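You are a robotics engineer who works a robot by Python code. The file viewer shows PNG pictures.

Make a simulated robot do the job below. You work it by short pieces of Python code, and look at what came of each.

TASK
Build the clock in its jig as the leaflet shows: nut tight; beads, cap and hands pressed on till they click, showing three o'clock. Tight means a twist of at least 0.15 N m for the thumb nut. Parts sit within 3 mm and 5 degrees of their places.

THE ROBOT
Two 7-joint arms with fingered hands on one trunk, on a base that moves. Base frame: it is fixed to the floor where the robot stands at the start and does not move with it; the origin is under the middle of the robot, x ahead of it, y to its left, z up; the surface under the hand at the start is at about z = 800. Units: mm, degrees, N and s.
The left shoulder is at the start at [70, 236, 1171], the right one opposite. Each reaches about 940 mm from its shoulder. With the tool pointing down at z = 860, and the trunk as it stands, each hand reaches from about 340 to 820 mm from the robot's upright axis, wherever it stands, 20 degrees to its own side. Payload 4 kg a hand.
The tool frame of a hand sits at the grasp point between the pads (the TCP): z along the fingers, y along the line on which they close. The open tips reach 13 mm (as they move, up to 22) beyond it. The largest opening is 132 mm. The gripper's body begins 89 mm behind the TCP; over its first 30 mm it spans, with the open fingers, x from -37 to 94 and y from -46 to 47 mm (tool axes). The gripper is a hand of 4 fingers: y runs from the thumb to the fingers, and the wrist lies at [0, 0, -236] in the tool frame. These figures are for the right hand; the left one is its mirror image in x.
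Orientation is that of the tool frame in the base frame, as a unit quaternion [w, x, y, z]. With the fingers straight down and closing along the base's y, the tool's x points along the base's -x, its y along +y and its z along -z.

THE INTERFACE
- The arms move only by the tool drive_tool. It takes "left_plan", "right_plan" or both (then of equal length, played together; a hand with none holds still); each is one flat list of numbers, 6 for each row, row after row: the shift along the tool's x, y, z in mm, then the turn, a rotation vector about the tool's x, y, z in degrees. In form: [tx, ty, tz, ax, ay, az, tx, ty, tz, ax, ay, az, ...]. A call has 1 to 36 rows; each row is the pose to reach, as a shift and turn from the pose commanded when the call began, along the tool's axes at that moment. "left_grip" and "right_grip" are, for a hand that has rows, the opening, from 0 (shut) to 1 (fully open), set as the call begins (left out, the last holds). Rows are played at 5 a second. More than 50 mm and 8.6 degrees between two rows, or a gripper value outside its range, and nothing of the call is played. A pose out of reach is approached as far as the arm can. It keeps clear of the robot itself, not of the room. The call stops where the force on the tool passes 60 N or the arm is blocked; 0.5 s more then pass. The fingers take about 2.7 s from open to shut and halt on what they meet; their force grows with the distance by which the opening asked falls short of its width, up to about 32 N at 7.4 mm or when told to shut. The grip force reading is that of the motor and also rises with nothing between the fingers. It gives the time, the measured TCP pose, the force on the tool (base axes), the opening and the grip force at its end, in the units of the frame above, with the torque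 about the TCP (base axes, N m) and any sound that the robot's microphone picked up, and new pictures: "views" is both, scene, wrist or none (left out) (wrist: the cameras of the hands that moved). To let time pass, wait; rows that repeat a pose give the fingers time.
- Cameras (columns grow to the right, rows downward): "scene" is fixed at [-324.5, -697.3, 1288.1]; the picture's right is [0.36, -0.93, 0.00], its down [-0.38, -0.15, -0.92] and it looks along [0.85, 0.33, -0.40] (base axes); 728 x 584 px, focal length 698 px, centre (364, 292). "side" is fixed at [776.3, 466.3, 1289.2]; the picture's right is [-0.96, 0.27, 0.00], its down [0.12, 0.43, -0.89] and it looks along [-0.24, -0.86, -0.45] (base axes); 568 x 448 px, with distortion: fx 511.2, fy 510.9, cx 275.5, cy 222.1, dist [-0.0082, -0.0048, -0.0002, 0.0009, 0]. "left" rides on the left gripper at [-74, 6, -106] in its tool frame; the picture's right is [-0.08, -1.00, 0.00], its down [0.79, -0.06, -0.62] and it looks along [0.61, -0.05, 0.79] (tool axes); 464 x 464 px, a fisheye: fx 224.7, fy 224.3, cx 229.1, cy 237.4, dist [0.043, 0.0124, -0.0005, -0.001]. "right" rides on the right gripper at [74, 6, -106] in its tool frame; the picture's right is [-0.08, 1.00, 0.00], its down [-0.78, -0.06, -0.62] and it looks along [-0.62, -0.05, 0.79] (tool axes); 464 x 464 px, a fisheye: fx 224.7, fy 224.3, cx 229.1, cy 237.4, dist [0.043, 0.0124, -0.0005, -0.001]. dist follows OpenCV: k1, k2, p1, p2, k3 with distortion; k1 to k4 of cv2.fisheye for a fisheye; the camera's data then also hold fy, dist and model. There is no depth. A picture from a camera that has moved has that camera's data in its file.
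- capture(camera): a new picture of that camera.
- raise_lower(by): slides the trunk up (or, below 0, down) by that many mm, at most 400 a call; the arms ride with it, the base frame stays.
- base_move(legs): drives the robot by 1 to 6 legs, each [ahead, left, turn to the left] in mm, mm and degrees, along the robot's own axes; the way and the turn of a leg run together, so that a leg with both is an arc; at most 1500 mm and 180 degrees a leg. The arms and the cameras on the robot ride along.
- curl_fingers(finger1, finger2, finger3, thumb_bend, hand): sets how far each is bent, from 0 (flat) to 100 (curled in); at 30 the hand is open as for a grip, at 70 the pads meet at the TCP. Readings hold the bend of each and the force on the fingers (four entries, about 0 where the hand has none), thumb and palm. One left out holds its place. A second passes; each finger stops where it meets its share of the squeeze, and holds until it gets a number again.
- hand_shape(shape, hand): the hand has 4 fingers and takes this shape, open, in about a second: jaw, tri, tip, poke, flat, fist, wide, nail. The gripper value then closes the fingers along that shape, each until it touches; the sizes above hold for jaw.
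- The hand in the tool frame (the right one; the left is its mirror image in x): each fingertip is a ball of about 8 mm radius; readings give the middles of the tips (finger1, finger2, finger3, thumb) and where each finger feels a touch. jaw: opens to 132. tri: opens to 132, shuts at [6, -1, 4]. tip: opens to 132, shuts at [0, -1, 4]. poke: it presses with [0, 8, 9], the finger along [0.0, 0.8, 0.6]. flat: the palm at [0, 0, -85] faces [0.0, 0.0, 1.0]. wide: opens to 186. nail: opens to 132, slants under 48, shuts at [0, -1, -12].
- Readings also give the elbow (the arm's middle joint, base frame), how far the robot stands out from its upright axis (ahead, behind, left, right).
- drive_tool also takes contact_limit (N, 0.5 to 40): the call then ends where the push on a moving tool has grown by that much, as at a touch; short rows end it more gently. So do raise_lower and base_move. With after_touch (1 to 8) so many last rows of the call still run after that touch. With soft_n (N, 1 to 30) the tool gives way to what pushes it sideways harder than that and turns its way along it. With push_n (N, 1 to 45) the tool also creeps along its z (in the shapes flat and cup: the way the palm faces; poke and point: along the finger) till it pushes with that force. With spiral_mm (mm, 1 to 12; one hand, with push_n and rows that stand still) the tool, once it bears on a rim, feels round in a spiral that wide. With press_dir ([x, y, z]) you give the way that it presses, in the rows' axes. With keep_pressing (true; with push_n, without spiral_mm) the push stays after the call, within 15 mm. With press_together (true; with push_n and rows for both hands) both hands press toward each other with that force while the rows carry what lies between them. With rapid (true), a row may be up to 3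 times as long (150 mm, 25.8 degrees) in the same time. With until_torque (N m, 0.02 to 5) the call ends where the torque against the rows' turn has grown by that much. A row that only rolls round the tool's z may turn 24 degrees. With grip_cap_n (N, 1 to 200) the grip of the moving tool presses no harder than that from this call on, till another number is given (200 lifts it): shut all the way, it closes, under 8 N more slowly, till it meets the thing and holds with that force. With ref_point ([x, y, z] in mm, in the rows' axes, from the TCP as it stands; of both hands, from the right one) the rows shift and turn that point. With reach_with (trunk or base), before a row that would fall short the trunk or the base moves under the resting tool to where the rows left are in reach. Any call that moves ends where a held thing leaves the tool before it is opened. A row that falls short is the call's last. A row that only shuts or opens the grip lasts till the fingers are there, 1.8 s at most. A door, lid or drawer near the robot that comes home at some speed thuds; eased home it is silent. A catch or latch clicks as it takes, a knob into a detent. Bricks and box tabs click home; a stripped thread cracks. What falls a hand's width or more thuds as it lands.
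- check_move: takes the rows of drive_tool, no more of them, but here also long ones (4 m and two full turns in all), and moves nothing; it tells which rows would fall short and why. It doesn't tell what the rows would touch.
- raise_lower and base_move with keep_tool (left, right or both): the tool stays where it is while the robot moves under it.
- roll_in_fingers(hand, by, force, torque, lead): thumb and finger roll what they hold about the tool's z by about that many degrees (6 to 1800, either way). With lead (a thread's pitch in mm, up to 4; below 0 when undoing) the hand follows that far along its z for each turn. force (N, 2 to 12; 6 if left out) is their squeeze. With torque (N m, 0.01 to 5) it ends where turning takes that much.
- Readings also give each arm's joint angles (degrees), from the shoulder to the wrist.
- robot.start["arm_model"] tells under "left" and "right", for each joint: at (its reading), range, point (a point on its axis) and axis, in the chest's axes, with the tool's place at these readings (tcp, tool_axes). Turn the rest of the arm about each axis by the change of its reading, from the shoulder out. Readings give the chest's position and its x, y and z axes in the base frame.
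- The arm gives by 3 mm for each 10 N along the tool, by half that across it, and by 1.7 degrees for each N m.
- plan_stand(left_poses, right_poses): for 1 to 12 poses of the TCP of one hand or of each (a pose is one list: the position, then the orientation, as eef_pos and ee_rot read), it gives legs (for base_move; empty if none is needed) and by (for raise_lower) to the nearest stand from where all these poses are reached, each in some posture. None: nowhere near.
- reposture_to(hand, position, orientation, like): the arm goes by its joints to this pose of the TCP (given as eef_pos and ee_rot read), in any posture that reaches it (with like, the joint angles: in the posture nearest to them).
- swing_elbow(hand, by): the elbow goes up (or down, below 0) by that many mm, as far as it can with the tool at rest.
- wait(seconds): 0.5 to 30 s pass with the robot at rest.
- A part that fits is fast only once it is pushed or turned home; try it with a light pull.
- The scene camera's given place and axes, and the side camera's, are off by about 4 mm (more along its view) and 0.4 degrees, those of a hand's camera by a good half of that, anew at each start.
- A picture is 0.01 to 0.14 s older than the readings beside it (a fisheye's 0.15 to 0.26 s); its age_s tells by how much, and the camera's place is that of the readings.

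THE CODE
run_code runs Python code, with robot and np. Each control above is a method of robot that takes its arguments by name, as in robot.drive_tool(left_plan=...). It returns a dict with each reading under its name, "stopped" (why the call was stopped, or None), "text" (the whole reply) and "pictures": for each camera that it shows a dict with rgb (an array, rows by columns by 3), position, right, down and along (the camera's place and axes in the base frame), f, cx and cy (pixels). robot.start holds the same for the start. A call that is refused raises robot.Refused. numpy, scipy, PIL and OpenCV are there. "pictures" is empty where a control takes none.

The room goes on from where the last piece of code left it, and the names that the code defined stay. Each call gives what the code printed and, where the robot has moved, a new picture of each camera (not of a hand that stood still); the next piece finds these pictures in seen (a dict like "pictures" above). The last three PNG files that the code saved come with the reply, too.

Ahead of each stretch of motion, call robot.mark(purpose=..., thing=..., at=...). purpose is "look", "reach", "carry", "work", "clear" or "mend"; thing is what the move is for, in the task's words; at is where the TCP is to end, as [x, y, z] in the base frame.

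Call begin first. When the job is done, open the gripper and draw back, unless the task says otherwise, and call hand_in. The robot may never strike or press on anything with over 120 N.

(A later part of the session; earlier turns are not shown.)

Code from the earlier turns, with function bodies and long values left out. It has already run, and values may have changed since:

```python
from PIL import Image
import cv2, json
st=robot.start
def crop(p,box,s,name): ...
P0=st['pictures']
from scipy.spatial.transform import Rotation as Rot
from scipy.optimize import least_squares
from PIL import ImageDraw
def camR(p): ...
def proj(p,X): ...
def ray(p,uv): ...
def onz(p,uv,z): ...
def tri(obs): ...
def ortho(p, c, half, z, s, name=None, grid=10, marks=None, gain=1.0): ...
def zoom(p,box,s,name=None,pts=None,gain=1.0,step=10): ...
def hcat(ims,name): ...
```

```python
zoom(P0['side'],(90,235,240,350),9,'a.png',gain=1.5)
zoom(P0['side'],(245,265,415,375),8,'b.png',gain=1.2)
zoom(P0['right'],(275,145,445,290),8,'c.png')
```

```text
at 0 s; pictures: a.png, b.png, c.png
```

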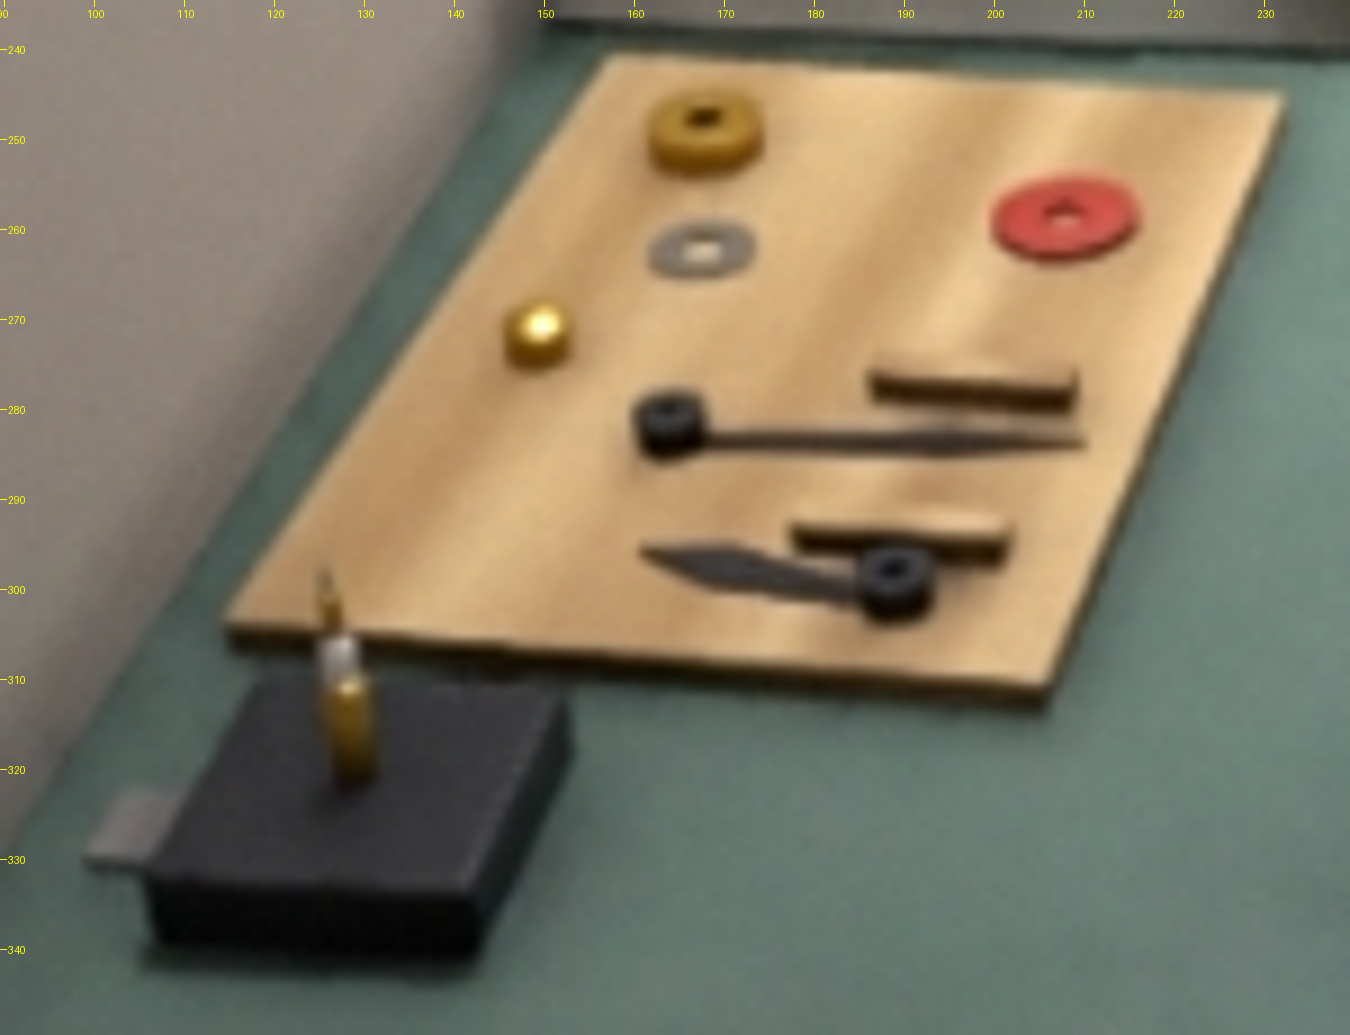

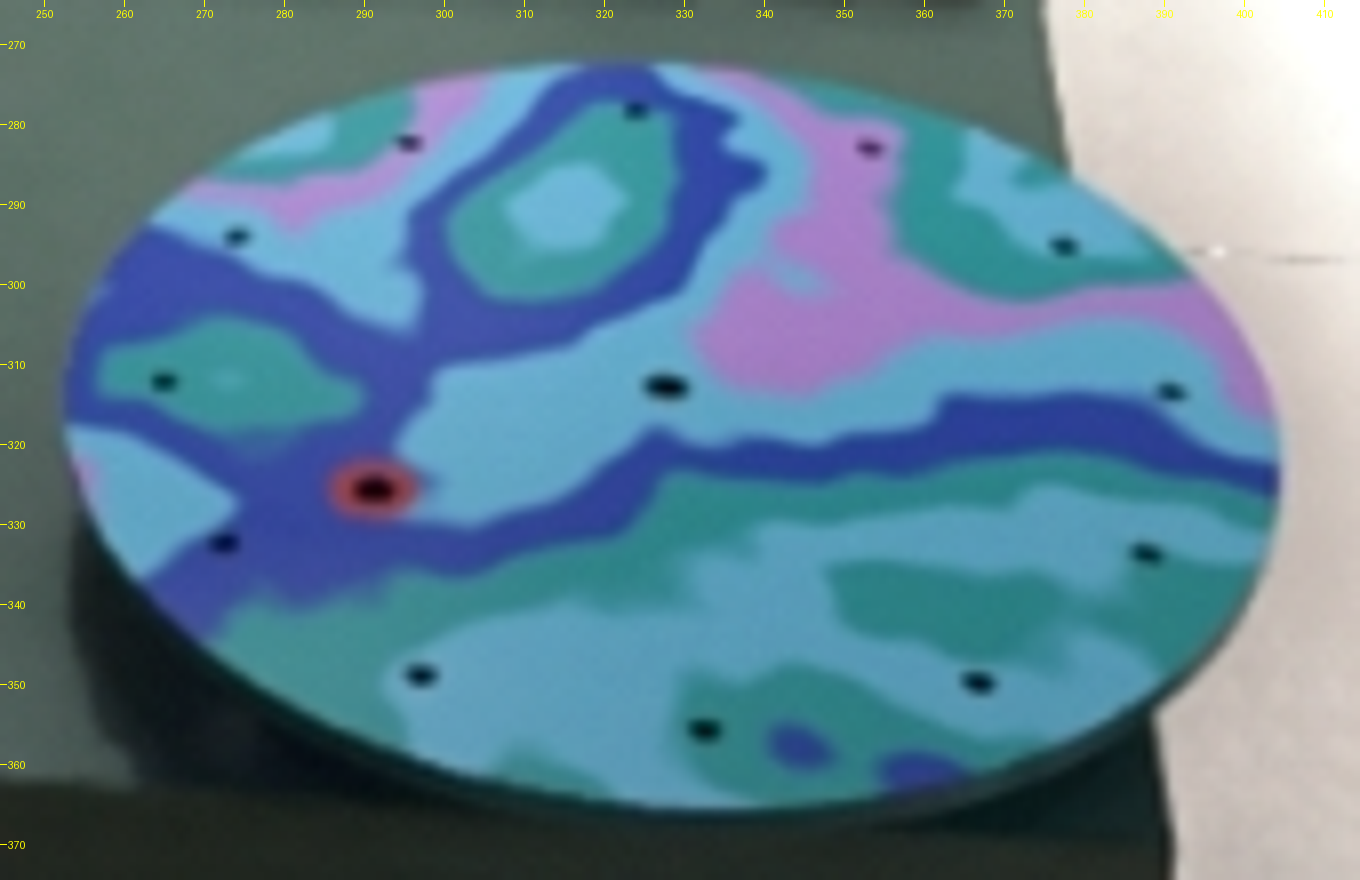

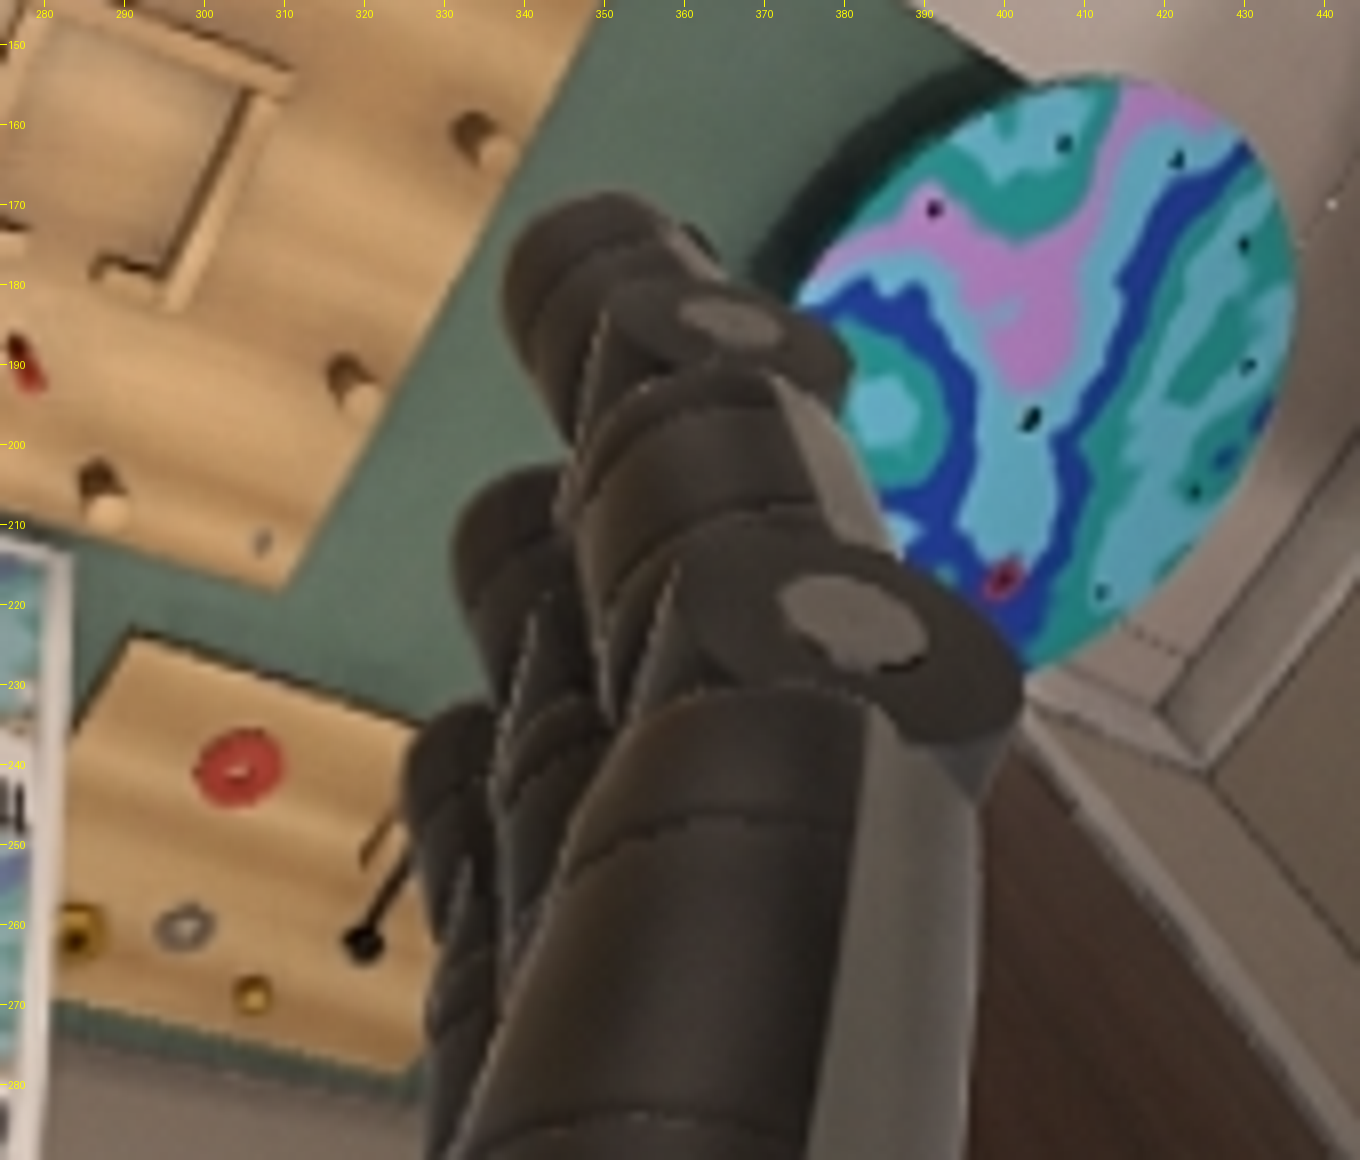

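```python
OB={}
def add(cam,x0,y0,s,d):
    for k,(u,v) in d.items(): OB.setdefault(k,{})[cam]=np.array([x0+u/s-.5,y0+v/s-.5])
add('scene',130,225,5,dict(dc=(410,354),dr=(474,279),h12=(504,247),h1=(622,269),h2=(690,313),h3=(687,372),h4=(607,432),h5=(464,471),h6=(302,477),h7=(172,449),h8=(112,396),h9=(137,335),h10=(232,283),h11=(363,252),
  tmp=(897,288),tmm=(1333,467),tpp=(1193,179),red=(1269,372),steel=(1364,303),cap=(1317,247),mhub=(1196,245),hhub=(994,254),stip=(1012,55),sbase=(1012,153),mtip=(1056,331),htip=(1120,241)))
add('side',245,265,8,dict(dc=(666,386),dr=(374,489),h12=(224,542),h1=(164,381),h2=(237,236),h3=(409,143),h4=(636,110),h5=(870,148),h6=(1063,246),h7=(1171,391),h8=(1146,553),h9=(979,682),h10=(705,730),h11=(421,675)))
add('left',200,0,5,dict(dc=(391,511),dr=(376,333),h12=(367,245),h1=(507,277),h2=(607,373),h3=(643,501),h4=(611,626),h5=(524,717),h6=(406,757),h7=(283,739),h8=(180,661),h9=(128,541),h10=(144,404),h11=(232,293),
  spp=(967,518),smp=(716,879),smm=(958,1055),spm=(1187,766),jpp=(962,468),jmp=(672,889),jmm=(955,1087),jpm=(1215,762),tmp=(686,119),tmm=(1053,468),red=(1012,314),hhub=(778,85),mtip=(848,224),
  b00=(1058,1112),b01=(1097,1146),b02=(1132,1177),b03=(1163,1204),b10=(1123,1042),b11=(1160,1079),b12=(1191,1111),b13=(1222,1141),b20=(1185,966),b21=(1218,1006),b22=(1250,1046),b23=(1278,1080)))
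add('right',275,145,8,dict(dc=(1031,419),dr=(1004,578),h5=(934,208),h6=(1064,144),h7=(1178,159),h8=(1244,244),h9=(1248,365),h10=(1195,491),h11=(1101,592),tmm=(133,637),red=(239,768),steel=(184,928),nut=(76,938),cap=(253,995),mhub=(364,945)))
add('scene',250,305,6,dict(spp=(704,105),smp=(130,377),smm=(768,709),spm=(1326,356),jpp=(700,72),jmp=(42,386),jmm=(778,776),jpm=(1416,358),pin=(907,177),
   p0=(868,113),p1=(556,119),p2=(326,224),p3=(314,391),p4=(569,518),p5=(943,512),p6=(1167,376),p7=(1118,212),fmm=(745,455),fmp=(510,341),fpm=(953,334)))
add('side',230,155,8,dict(spp=(192,777),smp=(1031,813),smm=(992,449),spm=(280,425),jpp=(122,815),jmp=(1099,851),jmm=(1043,431),jpm=(235,403),pin=(378,499),
   p0=(233,594),p1=(440,712),p2=(779,723),p3=(1007,623),p4=(992,481),p5=(780,382),p6=(493,372),p7=(268,457),fmp=(766,647),
   b00=(940,294),b01=(933,224),b02=(926,160),b03=(919,102),b10=(751,286),b11=(751,220),b12=(750,157),b13=(751,98),b20=(564,280),b21=(570,214),b22=(577,152),b23=(581,93),kmp=(1030,347),kpp=(474,330)))
add('right',100,50,5,dict(spp=(1039,814),smp=(1236,438),smm=(801,257),spm=(649,697),jpp=(1053,843),jmp=(1277,423),jmm=(777,205),jpm=(606,717),pin=(897,715),
   p0=(942,792),p1=(1101,719),p2=(1183,568),p3=(1133,399),p4=(952,322),p5=(762,406),p6=(697,590),p7=(778,740),fmm=(897,462),fmp=(1060,526),fpm=(833,618),
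   b00=(558,214),b01=(417,183),b02=(278,157),b03=(149,135),b10=(521,358),b11=(384,327),b12=(255,299),b13=(125,278),b20=(486,495),b21=(359,462),b22=(231,439),b23=(110,415),kmp=(651,170),kpp=(541,561),kmm=(100,64),kpm=(56,458)))
add('scene',400,380,5,dict(b00=(216,317),b01=(411,412),b02=(623,517),b03=(853,634),b10=(354,212),b11=(545,300),b12=(752,398),b13=(977,499),b20=(480,119),b21=(667,201),b22=(869,286),b23=(1088,380),kmp=(57,340),kpp=(445,59),kmm=(915,780),kpm=(1246,399)))
add('side',90,235,9,dict(tmp=(1048,686),tmm=(1286,94),tpp=(224,622),red=(1065,211),steel=(702,250),nut=(704,118),cap=(539,335),mhub=(670,411),hhub=(894,570),stip=(324,565),sbase=(354,775),mtip=(1090,442),htip=(636,551)))
names=[k for k in OB if len(OB[k])>1]
X0={k:tri([(P0[c],uv) for c,uv in OB[k].items()])[0] for k in names}
cams=['scene','side','left','right']
def adj(p,d):
    q=dict(p);R=camR(p);R2=Rot.from_rotvec(np.radians(d[3:6])).as_matrix()@R
    q['position']=p['position']+R.T@d[:3];q['right'],q['down'],q['along']=R2;return q
def res(x):
    C={c:adj(P0[c],x[6*i:6*i+6]) for i,c in enumerate(cams)};r=[]
    for i,c in enumerate(cams):
        s=1 if i<2 else .55
        r+=list(x[6*i:6*i+3]/(np.array([2.5,2.5,4])*s))+list(x[6*i+3:6*i+6]/(.3*s))
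    X=x[24:].reshape(-1,3)
    for c in cams:
        idx=[j for j,k in enumerate(names) if c in OB[k]]
        r+=list(((proj(C[c],X[idx])-np.array([OB[names[j]][c] for j in idx]))/.3).ravel())
    return np.array(r)
sol=least_squares(res,np.r_[np.zeros(24),np.array([X0[k] for k in names]).ravel()],loss='soft_l1')
D={c:sol.x[6*i:6*i+6] for i,c in enumerate(cams)};print(D)
C0={c:adj(P0[c],D[c]) for c in cams}
W={k:sol.x[24:].reshape(-1,3)[j] for j,k in enumerate(names)}
for k in names: print(k,W[k],'%.2f'%max(np.linalg.norm(proj(C0[c],W[k])[0]-uv) for c,uv in OB[k].items()))
```

```text
{'scene': array([ 1.58, -0.39, -4.3 ,  0.03,  0.16,  0.19]), 'side': array([-1.66,  2.03, -0.73,  0.08, -0.12, -0.27]), 'left': array([0.96, 0.59, 0.58, 0.02, 0.01, 0.04]), 'right': array([ 2.05,  0.02,  0.1 ,  0.05, -0.05, -0.05])}
dc [539.01 -97.29 831.23] 0.16
dr [599.39 -83.72 831.35] 0.14
h12 [628.78 -77.35 831.02] 0.16
h1 [ 626.73 -125.13  830.83] 0.12
h2 [ 601.34 -165.3   831.2 ] 0.08
h3 [ 559.27 -187.32  831.13] 0.14
h4 [ 511.3  -185.73  830.97] 0.06
h5 [ 471.25 -159.66  831.05] 0.10
h6 [ 449.43 -117.37  831.34] 0.16
h7 [450.98 -69.94 831.52] 0.10
h8 [476.56 -29.32 831.54] 0.30
h9 [518.44  -7.37 831.49] 0.26
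h10 [566.38  -9.53 831.27] 0.24
h11 [606.62 -35.11 831.12] 0.11
tmp [ 705.89 -190.05  803.11] 0.35
tmm [ 623.92 -383.13  804.14] 0.36
tpp [ 844.   -250.02  803.17] 0.19
red [ 677.74 -341.8   807.17] 0.37
steel [ 750.09 -351.39  805.21] 0.33
cap [ 783.8  -321.8   809.07] 0.24
mhub [ 761.64 -283.22  811.86] 0.37
hhub [ 727.6  -218.91  812.3 ] 0.20
stip [ 821.05 -185.64  853.86] 0.49
sbase [ 821.8  -184.25  812.99] 0.14
mtip [ 686.54 -260.13  805.45] 0.16
htip [ 771.5  -249.28  804.86] 0.15
spp [ 590.79 -345.74  804.8 ] 0.40
smp [ 408.82 -274.74  805.28] 0.33
smm [ 338.6  -457.53  805.03] 0.23
spm [ 520.53 -528.23  804.78] 0.36
jpp [ 609.86 -336.71  803.81] 0.45
jmp [ 400.59 -256.    803.87] 0.39
jmm [ 319.02 -466.66  804.1 ] 0.56
jpm [ 528.51 -547.77  804.17] 0.44
b00 [ 316.95 -544.57  813.18] 0.27
b01 [ 298.74 -593.51  813.6 ] 0.15
b02 [ 280.27 -642.55  813.78] 0.28
b03 [ 261.78 -691.18  813.22] 0.30
b10 [ 368.52 -564.07  813.93] 0.34
b11 [ 350.12 -613.12  813.91] 0.33
b12 [ 331.74 -661.88  813.11] 0.25
b13 [ 313.37 -710.91  813.81] 0.36
b20 [ 420.02 -583.79  813.79] 0.61
b21 [ 401.62 -632.5   813.17] 0.12
b22 [ 383.1  -681.49  813.83] 0.69
b23 [ 364.87 -730.47  813.83] 0.36
nut [ 745.07 -393.06  812.3 ] 0.05
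pin [ 522.35 -424.21  831.17] 0.23
p0 [ 566.55 -399.4   823.11] 0.24
p1 [ 534.62 -328.1   823.06] 1.13
p2 [ 461.48 -300.04  823.86] 0.50
p3 [ 390.67 -331.3   823.49] 0.15
p4 [ 362.4  -404.39  823.83] 0.31
p5 [ 392.77 -476.25  824.27] 0.42
p6 [ 465.46 -504.57  824.03] 0.53
p7 [ 538.09 -472.67  823.06] 1.12
fmm [ 419.09 -422.26  811.43] 0.20
fmp [ 444.5  -354.39  812.96] 0.90
fpm [ 484.5  -448.71  813.13] 0.06
kmp [ 303.14 -511.14  807.58] 0.39
kpp [ 452.61 -567.86  808.49] 0.66
kmm [ 229.96 -706.82  808.49] 0.06
kpm [ 378.86 -763.75  808.01] 0.02
at 0 s; pictures: none, as the robot has not moved
```

```python
zoom(P0['scene'],(350,0,580,180),6,'a.png',gain=1.5)
zoom(P0['side'],(30,0,290,260),5,'b.png',gain=1.5)
zoom(P0['side'],(300,0,520,170),6,'c.png',gain=2)
```

```text
at 0 s; pictures: a.png, b.png, c.png
```

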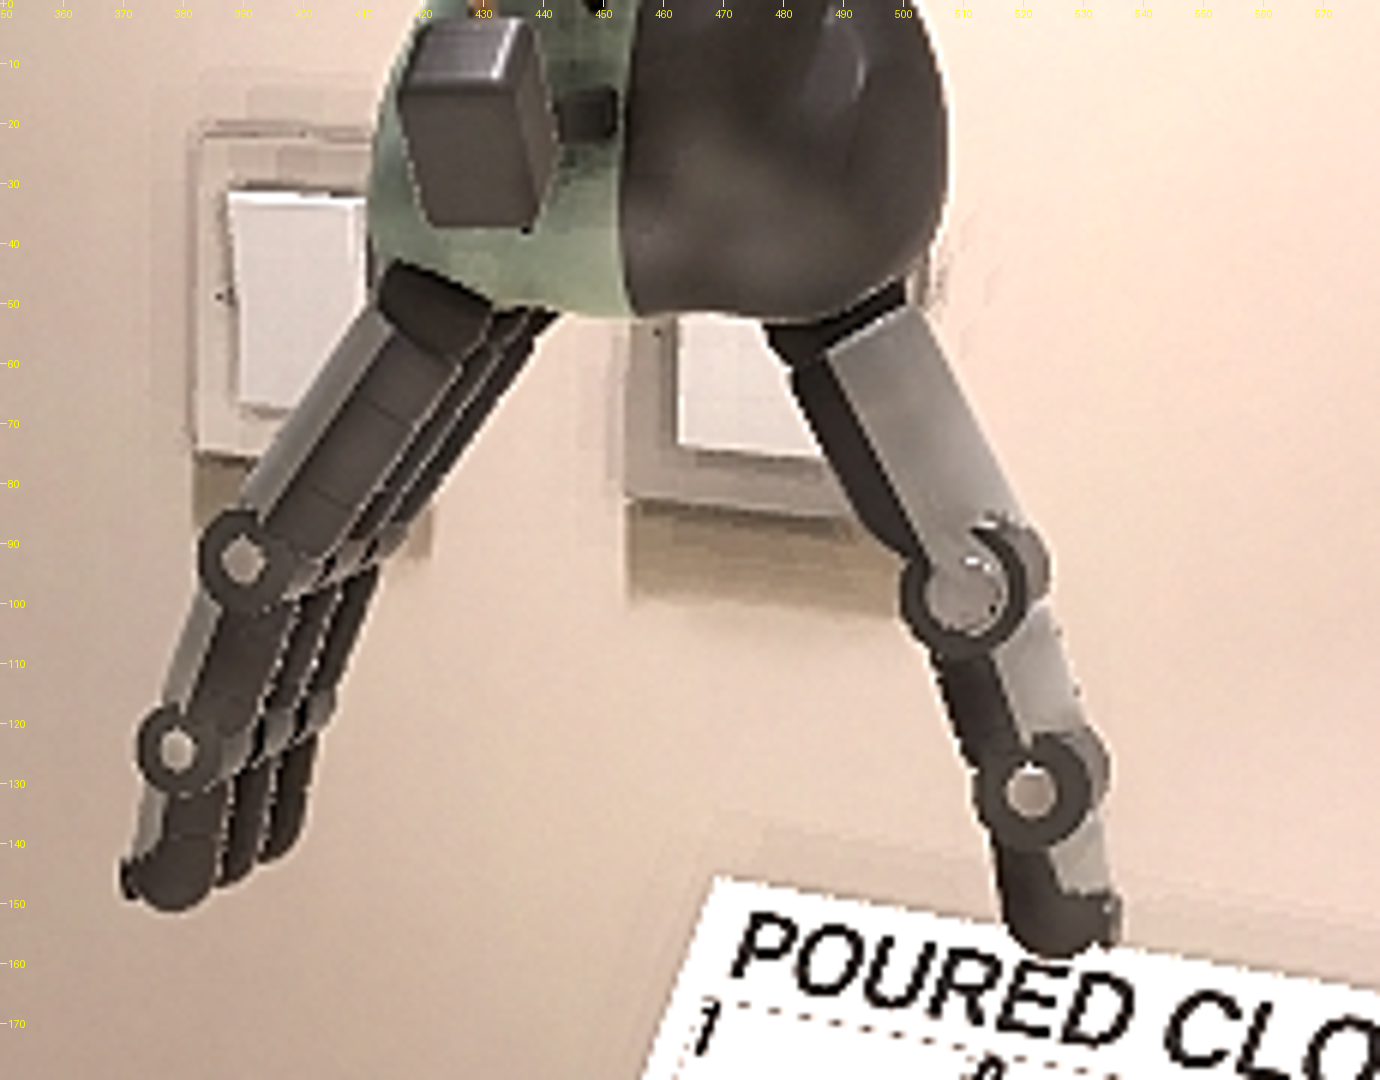

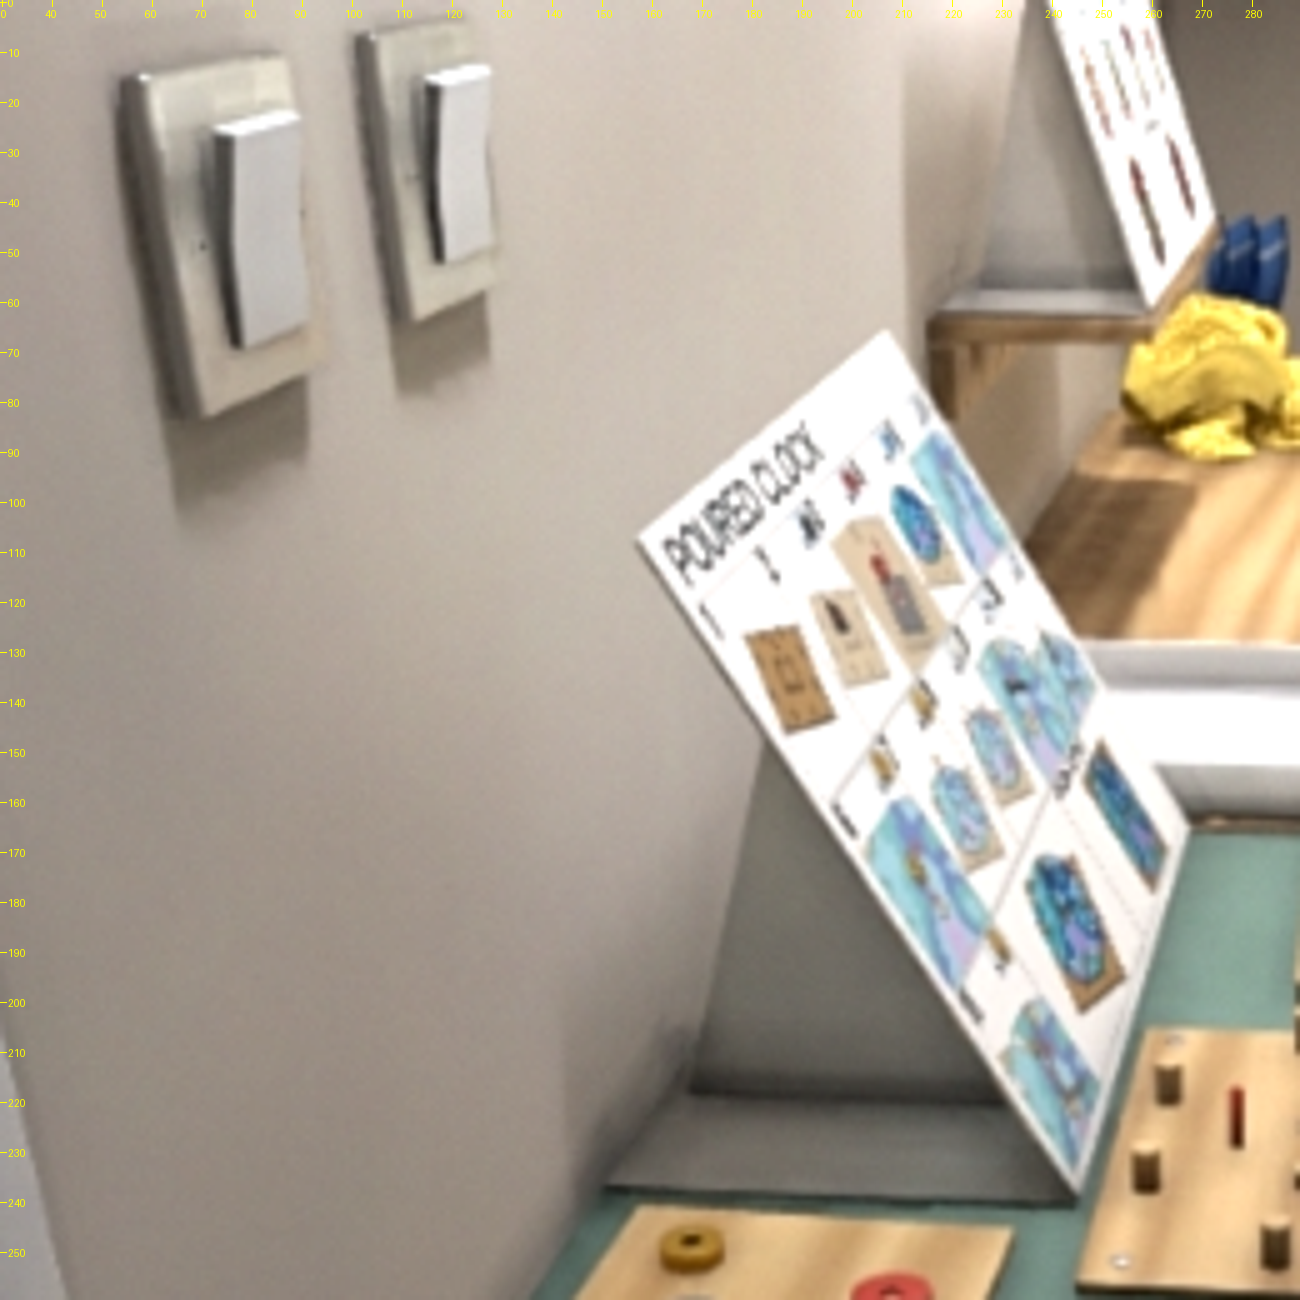

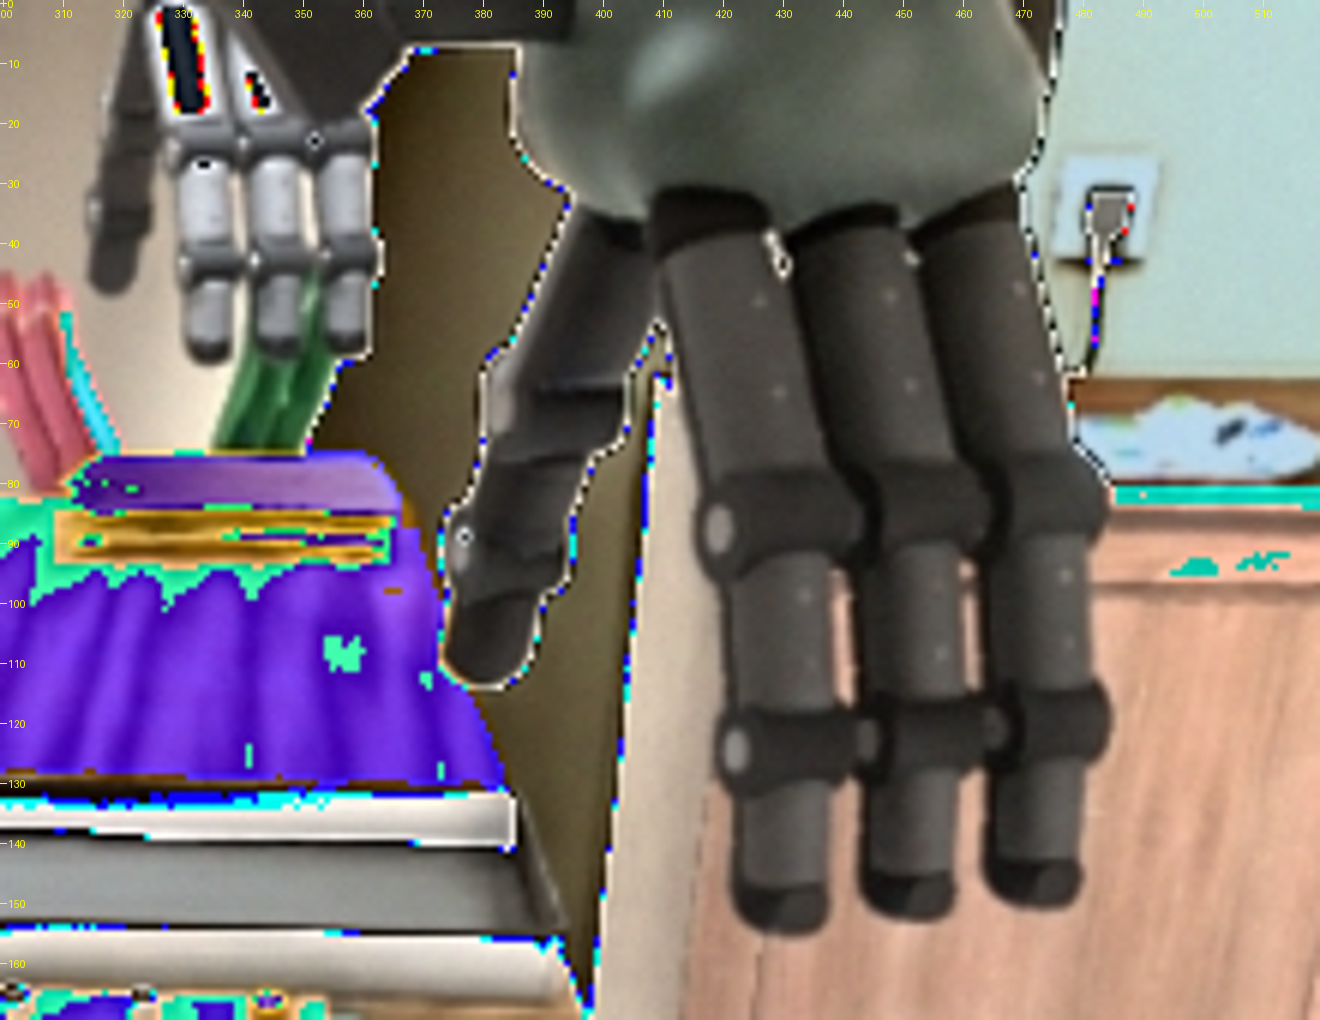

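```python
def zoom(p,box,s,name=None,pts=None,gain=1.0,step=10):
    rgb=p['rgb'].astype(float);x0,y0,x1,y1=[int(round(b)) for b in box]
    im=Image.fromarray(np.clip(rgb*gain,0,255).astype(np.uint8)).crop((x0,y0,x1,y1)).resize((int((x1-x0)*s),int((y1-y0)*s)),Image.BICUBIC)
    d=ImageDraw.Draw(im)
    for x in range(int(np.ceil(x0/step))*step,x1,step):
        u=(x-x0+.5)*s;d.line([u,0,u,6],fill=(255,255,0));d.text((u-8,8),str(x),fill=(255,255,0))
    for y in range(int(np.ceil(y0/step))*step,y1,step):
        v=(y-y0+.5)*s;d.line([0,v,6,v],fill=(255,255,0));d.text((8,v-5),str(y),fill=(255,255,0))
    if pts is not None:
        for q in proj(p,pts):
            u=(q[0]-x0+.5)*s;v=(q[1]-y0+.5)*s;d.ellipse([u-1.5,v-1.5,u+1.5,v+1.5],fill=(255,0,255))
    if name: im.save(name)
    return im
JC=np.mean([W[k] for k in ['spp','smp','smm','spm']],0)
a=(W['spp']-W['smp']+W['spm']-W['smm']);b=(W['spp']-W['spm']+W['smp']-W['smm'])
TH=(np.degrees(np.arctan2(a[1],a[0]))+np.degrees(np.arctan2(b[1],b[0]))-90)/2
print(JC,TH)
def Rz(d): return Rot.from_euler('z',d,degrees=True).as_matrix()
U,V=Rz(TH)[:,0],Rz(TH)[:,1]
def uv_(X): return Rz(TH).T@np.array(X)
def px(x0,y0,s,u,v): return np.array([x0+u/s-.5,y0+v/s-.5])
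sc,sd,rc,lc=C0['scene'],C0['side'],C0['right'],C0['left']
for n,o in dict(leafTL=[(sc,px(350,0,6,716,876)),(sd,px(30,0,5,638,538))],leafBL=[(sc,px(250,305,6,918,150)),(sd,px(30,0,5,1078,1192))],
   leafBR=[(sc,np.array([681.,438])),(sd,px(30,0,5,1190,825))],
   sw1TL=[(sc,px(350,0,6,230,192)),(sd,px(30,0,5,232,130))],sw1BL=[(sc,px(350,0,6,196,452)),(sd,px(30,0,5,200,418))],sw2BL=[(sc,px(350,0,6,628,498)),(sd,px(30,0,5,412,322))]).items():
    X,e=tri(o);print(n,X,uv_(X),e)
for k in ['dc','red','steel','nut','cap','mhub','hhub','sbase','tmp','tmm','tpp','b00','b03','b20','b23','pin','jmp','jpm']: print(k,uv_(W[k]))
print('table corners',uv_(onz(sd,(78,351),798)),uv_(onz(sd,(391,368),798)),uv_(onz(sd,(359.5,168.5),798)))
print('base corners',[uv_(onz(lc,q,150)) for q in [(200,145),(238,146),(270,180),(265,214)]])
ims=[ortho(sd,W['sbase'],55,813,8,gain=2.0),ortho(sc,W['sbase'],55,813,8,gain=2.0)];hcat(ims,'a.png')
ortho(sd,(745,-285),(120,130),805,5,'b.png',grid=20,gain=1.3)
```

```text
[ 464.69 -401.56  804.97] -21.154945666230176
leafTL [ 733.71 -458.02 1062.43] [ 849.56 -162.36 1062.43] [array([-0.08,  0.22]), array([-0.07, -0.19])]
leafBL [ 592.63 -405.08  802.62] [ 698.88 -163.9   802.62] [array([ 0.49, -0.56]), array([0.38, 0.44])]
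leafBR [ 441.52 -798.48  802.91] [ 699.93 -585.32  802.91] [array([-0.52,  0.7 ]), array([-0.21, -0.32])]
sw1TL [ 834.45 -287.01 1218.24] [ 881.79   33.47 1218.24] [array([-0.01,  0.12]), array([-0.04, -0.15])]
sw1BL [ 853.21 -271.29 1147.37] [ 893.61   54.9  1147.37] [array([ 0.08, -0.37]), array([0.17, 0.47])]
sw2BL [ 799.06 -413.14 1147.05] [ 894.31  -96.93 1147.05] [array([ 0.02, -0.09]), array([0.03, 0.09])]
dc [537.79 103.79 831.23]
red [755.42 -74.18 807.17]
steel [826.36 -57.01 805.21]
nut [836.71 -97.68 812.3 ]
cap [847.12 -17.25 809.07]
mhub [812.52  10.74 811.86]
hhub [757.57  58.43 812.3 ]
sbase [832.91 124.74 812.99]
tmp [726.9   77.51 803.11]
tmm [ 720.14 -132.14  804.14]
tpp [877.35  71.42 803.17]
b00 [ 492.13 -393.49  813.18]
b03 [ 493.58 -550.13  813.22]
b20 [ 602.4  -392.86  813.79]
b23 [ 603.9  -549.56  813.83]
pin [ 640.24 -207.11  831.17]
jmp [465.98 -94.17 803.87]
jpm [ 690.58 -320.12  804.17]
table corners [890.06 180.03 798.  ] [450.89 175.41 798.  ] [ 451.64 -585.73  798.  ]
base corners [array([206.58, 197.35, 150.  ]), array([280.32,  27.28, 150.  ]), array([ 192.06, -206.23,  150.  ]), array([  -4.22, -290.76,  150.  ])]
at 0 s; pictures: a.png, b.png
```

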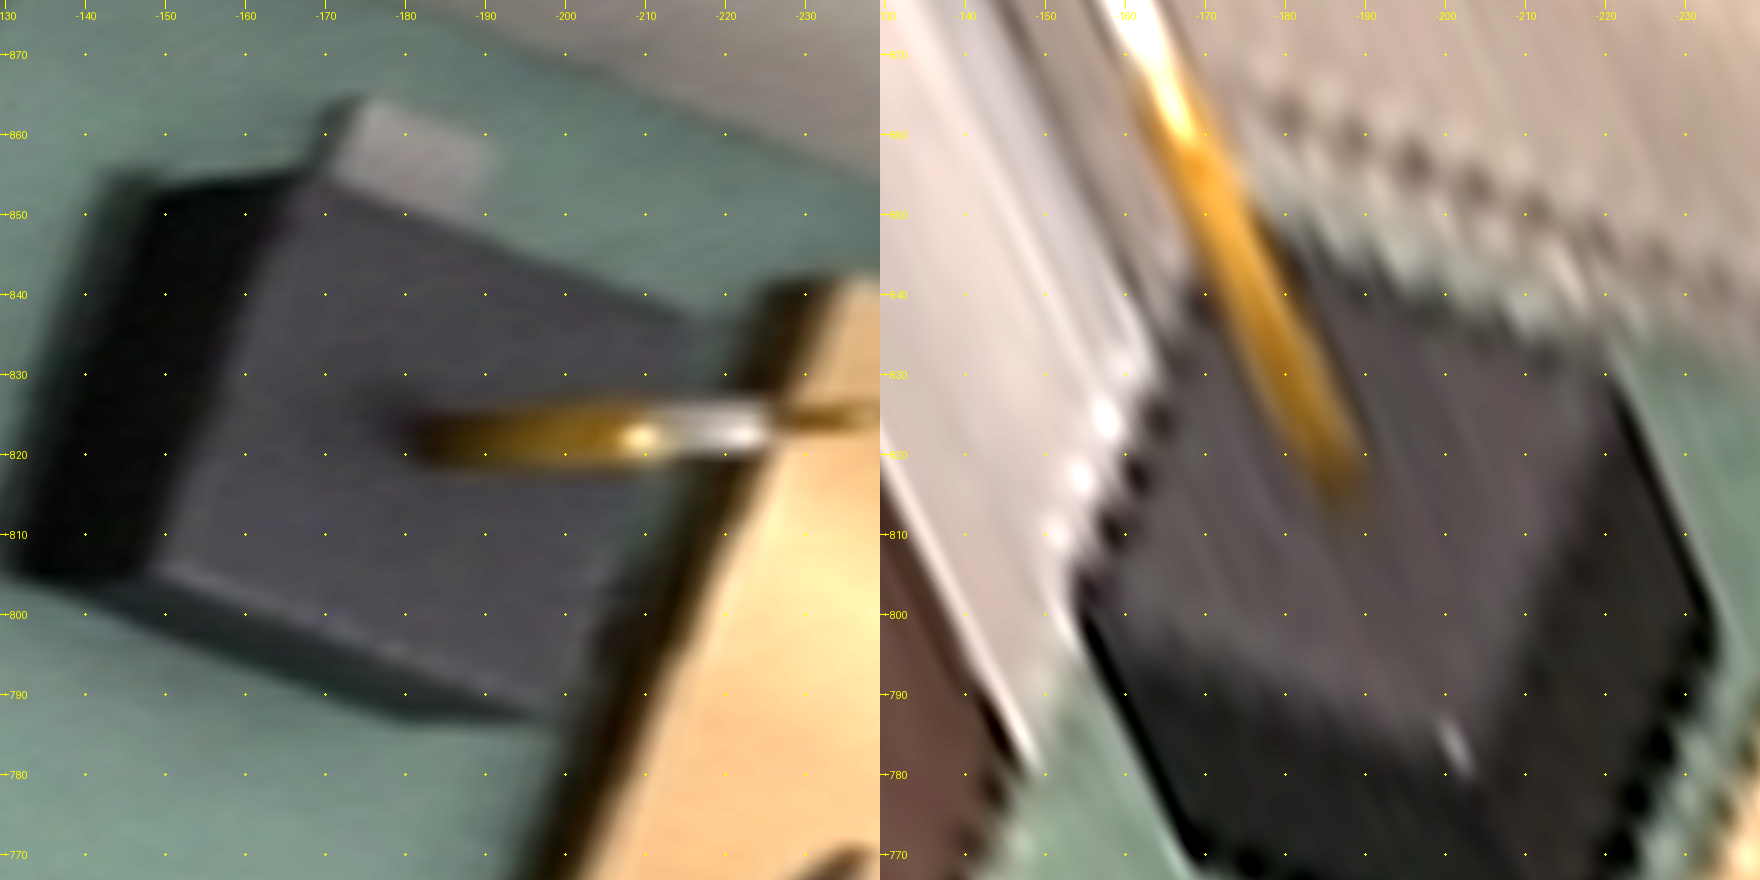

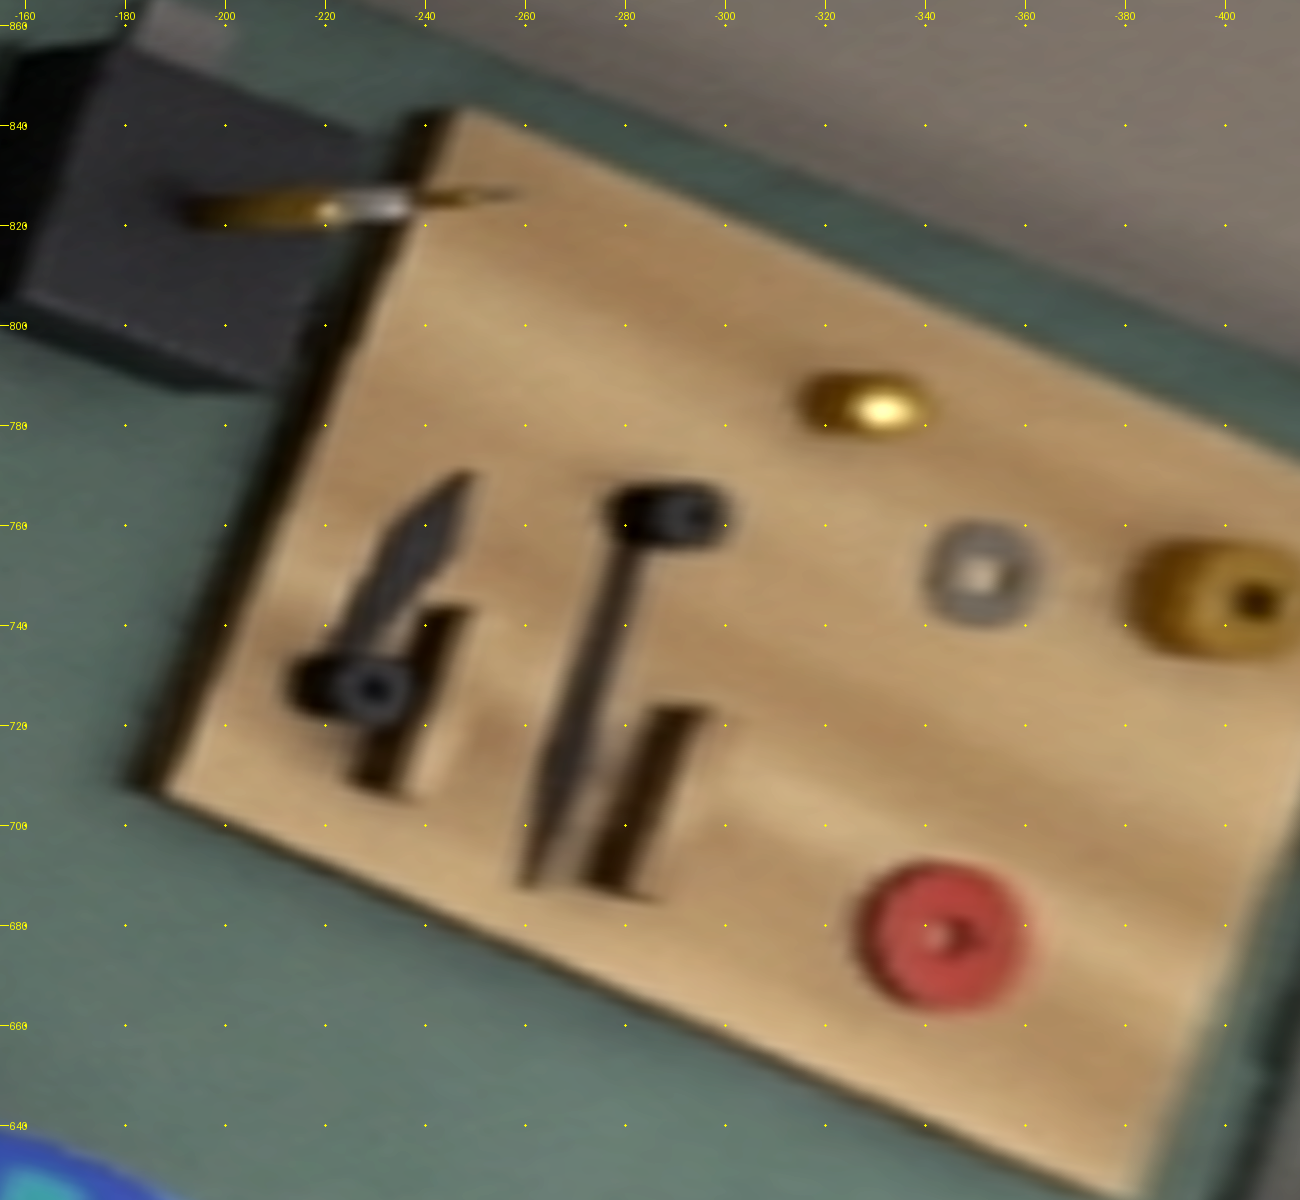

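```python
def Rdown(psi): # tool z down, tool x at azimuth psi
    x=Rz(psi)[:,0];z=np.array([0,0,-1.]);return np.c_[x,np.cross(z,x),z]
def q_of(R): x,y,z,w=Rot.from_matrix(R).as_quat();return [w,x,y,z]
def R_of(q): return Rot.from_quat([q[1],q[2],q[3],q[0]]).as_matrix()
def T_(u,v,z): return Rz(TH)@np.array([u,v,z],float)
AM=st['arm_model']
def fk(h,q):
    m=AM[h];R=np.eye(3);t=np.zeros(3);pts=[]
    for i in range(7):
        p=np.array(m['point'][i]);a=np.array(m['axis'][i]);a=a/np.linalg.norm(a)
        pts.append(R@p+t)
        Ri=Rot.from_rotvec(a*np.radians(q[i]-m['at'][i])).as_matrix()
        t=t+R@(p-Ri@p);R=R@Ri
    return R@np.array(m['tcp'])+t,R@np.array(m['tool_axes']).T,np.array(pts)
def ik(h,p,R,q0):
    rg=np.array(AM[h]['range'])
    def f(q):
        a,b,_=fk(h,q);return np.r_[a-p,Rot.from_matrix(b@R.T).as_rotvec()*300,(q-q0)*.01]
    s=least_squares(f,np.clip(q0,rg[:,0]+3.1,rg[:,1]-3.1),bounds=(rg[:,0]+3,rg[:,1]-3));return s.x,np.linalg.norm(s.fun[:6])
def test(bu,bv,hd,dz=0):
    B=T_(bu,bv,1171+dz);RB=Rz(hd)
    seq={'left':[('mov',833,125,812,339),('jig',578,-207,820,339),('red',755,-74,810,320),('dialP',504,217,828,266),('dialQ',613,-94,828,232),('nut',837,-98,806,320),('cap',847,-17,806,320)],
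     'right':[('dialP',572,-9,828,266),('dialQ',544,-320,828,232),('b00',492,-393,812,159),('b03',493,-550,812,159),('h12',670,-207,835,159),('h9',578,-115,835,159),('h6',486,-207,835,159)]}
    for h in seq:
        q=np.array(AM[h]['at']);p,R,_=fk(h,q)
        for n,u,v,z,psi in seq[h]:
            p1=RB.T@(T_(u,v,z)-B);R1=RB.T@Rdown(psi)
            a0=np.degrees(np.arctan2(R[1,0],R[0,0]))%360;a1=psi-hd
            if h=='left' and a0<90:a0+=360
            for s in np.linspace(0,1,7)[1:]: q,e=ik(h,p+(p1-p)*s,Rdown(a0+(a1-a0)*s),q)
            p,R=p1,R1;pts=fk(h,q)[2]
            print(h,n,np.round(q),'%.1f'%e,'elbow',np.round(uv_(RB@pts[3]+B)),'j5',np.round(uv_(RB@pts[4]+B)))
test(130,-180,-28)
L=[list(T_(u,v,z))+q_of(Rdown(p)) for u,v,z,p in [(833,125,812,339),(578,-207,820,339),(504,217,828,266),(837,-98,806,320),(847,-17,806,320)]]
Rr=[list(T_(u,v,z))+q_of(Rdown(p)) for u,v,z,p in [(572,-9,828,266),(492,-393,812,159),(493,-550,812,159),(670,-207,835,159)]]
print(robot.plan_stand(left_poses=L,right_poses=Rr))
```

```text
left mov [  95.   31. -118.   47.  -74.   20.   25.] 0.0 elbow [ 554.  163. 1184.] j5 [ 821.  100. 1122.]
left jig [  94.   16. -102.  105.  -79.    1.   96.] 0.0 elbow [ 572.   70. 1188.] j5 [ 577. -207. 1135.]
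left red [  97.   24. -113.   76.  -72.   11.   40.] 0.0 elbow [ 564.  123. 1200.] j5 [ 742.  -82. 1123.]
left dialP [ 25.  94. -34. 129. -81.  -3. -29.] 0.1 elbow [ 287.  391. 1188.] j5 [ 506.  220. 1143.]
left dialQ [ 104.   31. -115.  112.  -70.    5.  -21.] 0.0 elbow [ 547.  164. 1237.] j5 [ 606.  -95. 1143.]
left nut [  92.    4. -119.   35.  -74.   25.   22.] 0.0 elbow [ 571.    5. 1169.] j5 [ 816. -123. 1114.]
left cap [  93.   13. -120.   39.  -73.   24.   16.] 0.0 elbow [ 573.   60. 1174.] j5 [ 828.  -44. 1114.]
right dialP [-63. 144.  62. 132. -38.   4. -18.] 286.9 elbow [ 416. -632. 1295.] j5 [ 482. -378. 1193.]
right dialQ [-63. 144.  54. 127. -54.   5.   7.] 64.4 elbow [ 416. -634. 1291.] j5 [ 507. -400. 1163.]
right b00 [-63. 144.  47. 132. -55.   0.  80.] 14.5 elbow [ 416. -636. 1288.] j5 [ 487. -411. 1133.]
right b03 [-55. 124.  34. 125. -58.   2.  53.] 0.0 elbow [ 319. -718. 1272.] j5 [ 491. -549. 1127.]
right h12 [-63. 144.  57. 119. -46.   8.  75.] 172.6 elbow [ 416. -634. 1292.] j5 [ 547. -408. 1185.]
right h9 [-63. 144.  61. 130. -44.   5.  86.] 207.9 elbow [ 416. -633. 1294.] j5 [ 494. -383. 1190.]
right h6 [-63. 144.  60. 138. -50.   4.  91.] 127.3 elbow [ 416. -633. 1294.] j5 [ 458. -378. 1181.]
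{'stopped': None, 'text': 'legs: [[150.0, -225.0, 0.0], [0.0, 0.0, -30.0]]\nby: 100.0', 'legs': [[150.0, -225.0, 0.0], [0.0, 0.0, -30.0]], 'by': 100.0, 'pictures': {}}
at 0 s; pictures: scene, side
```

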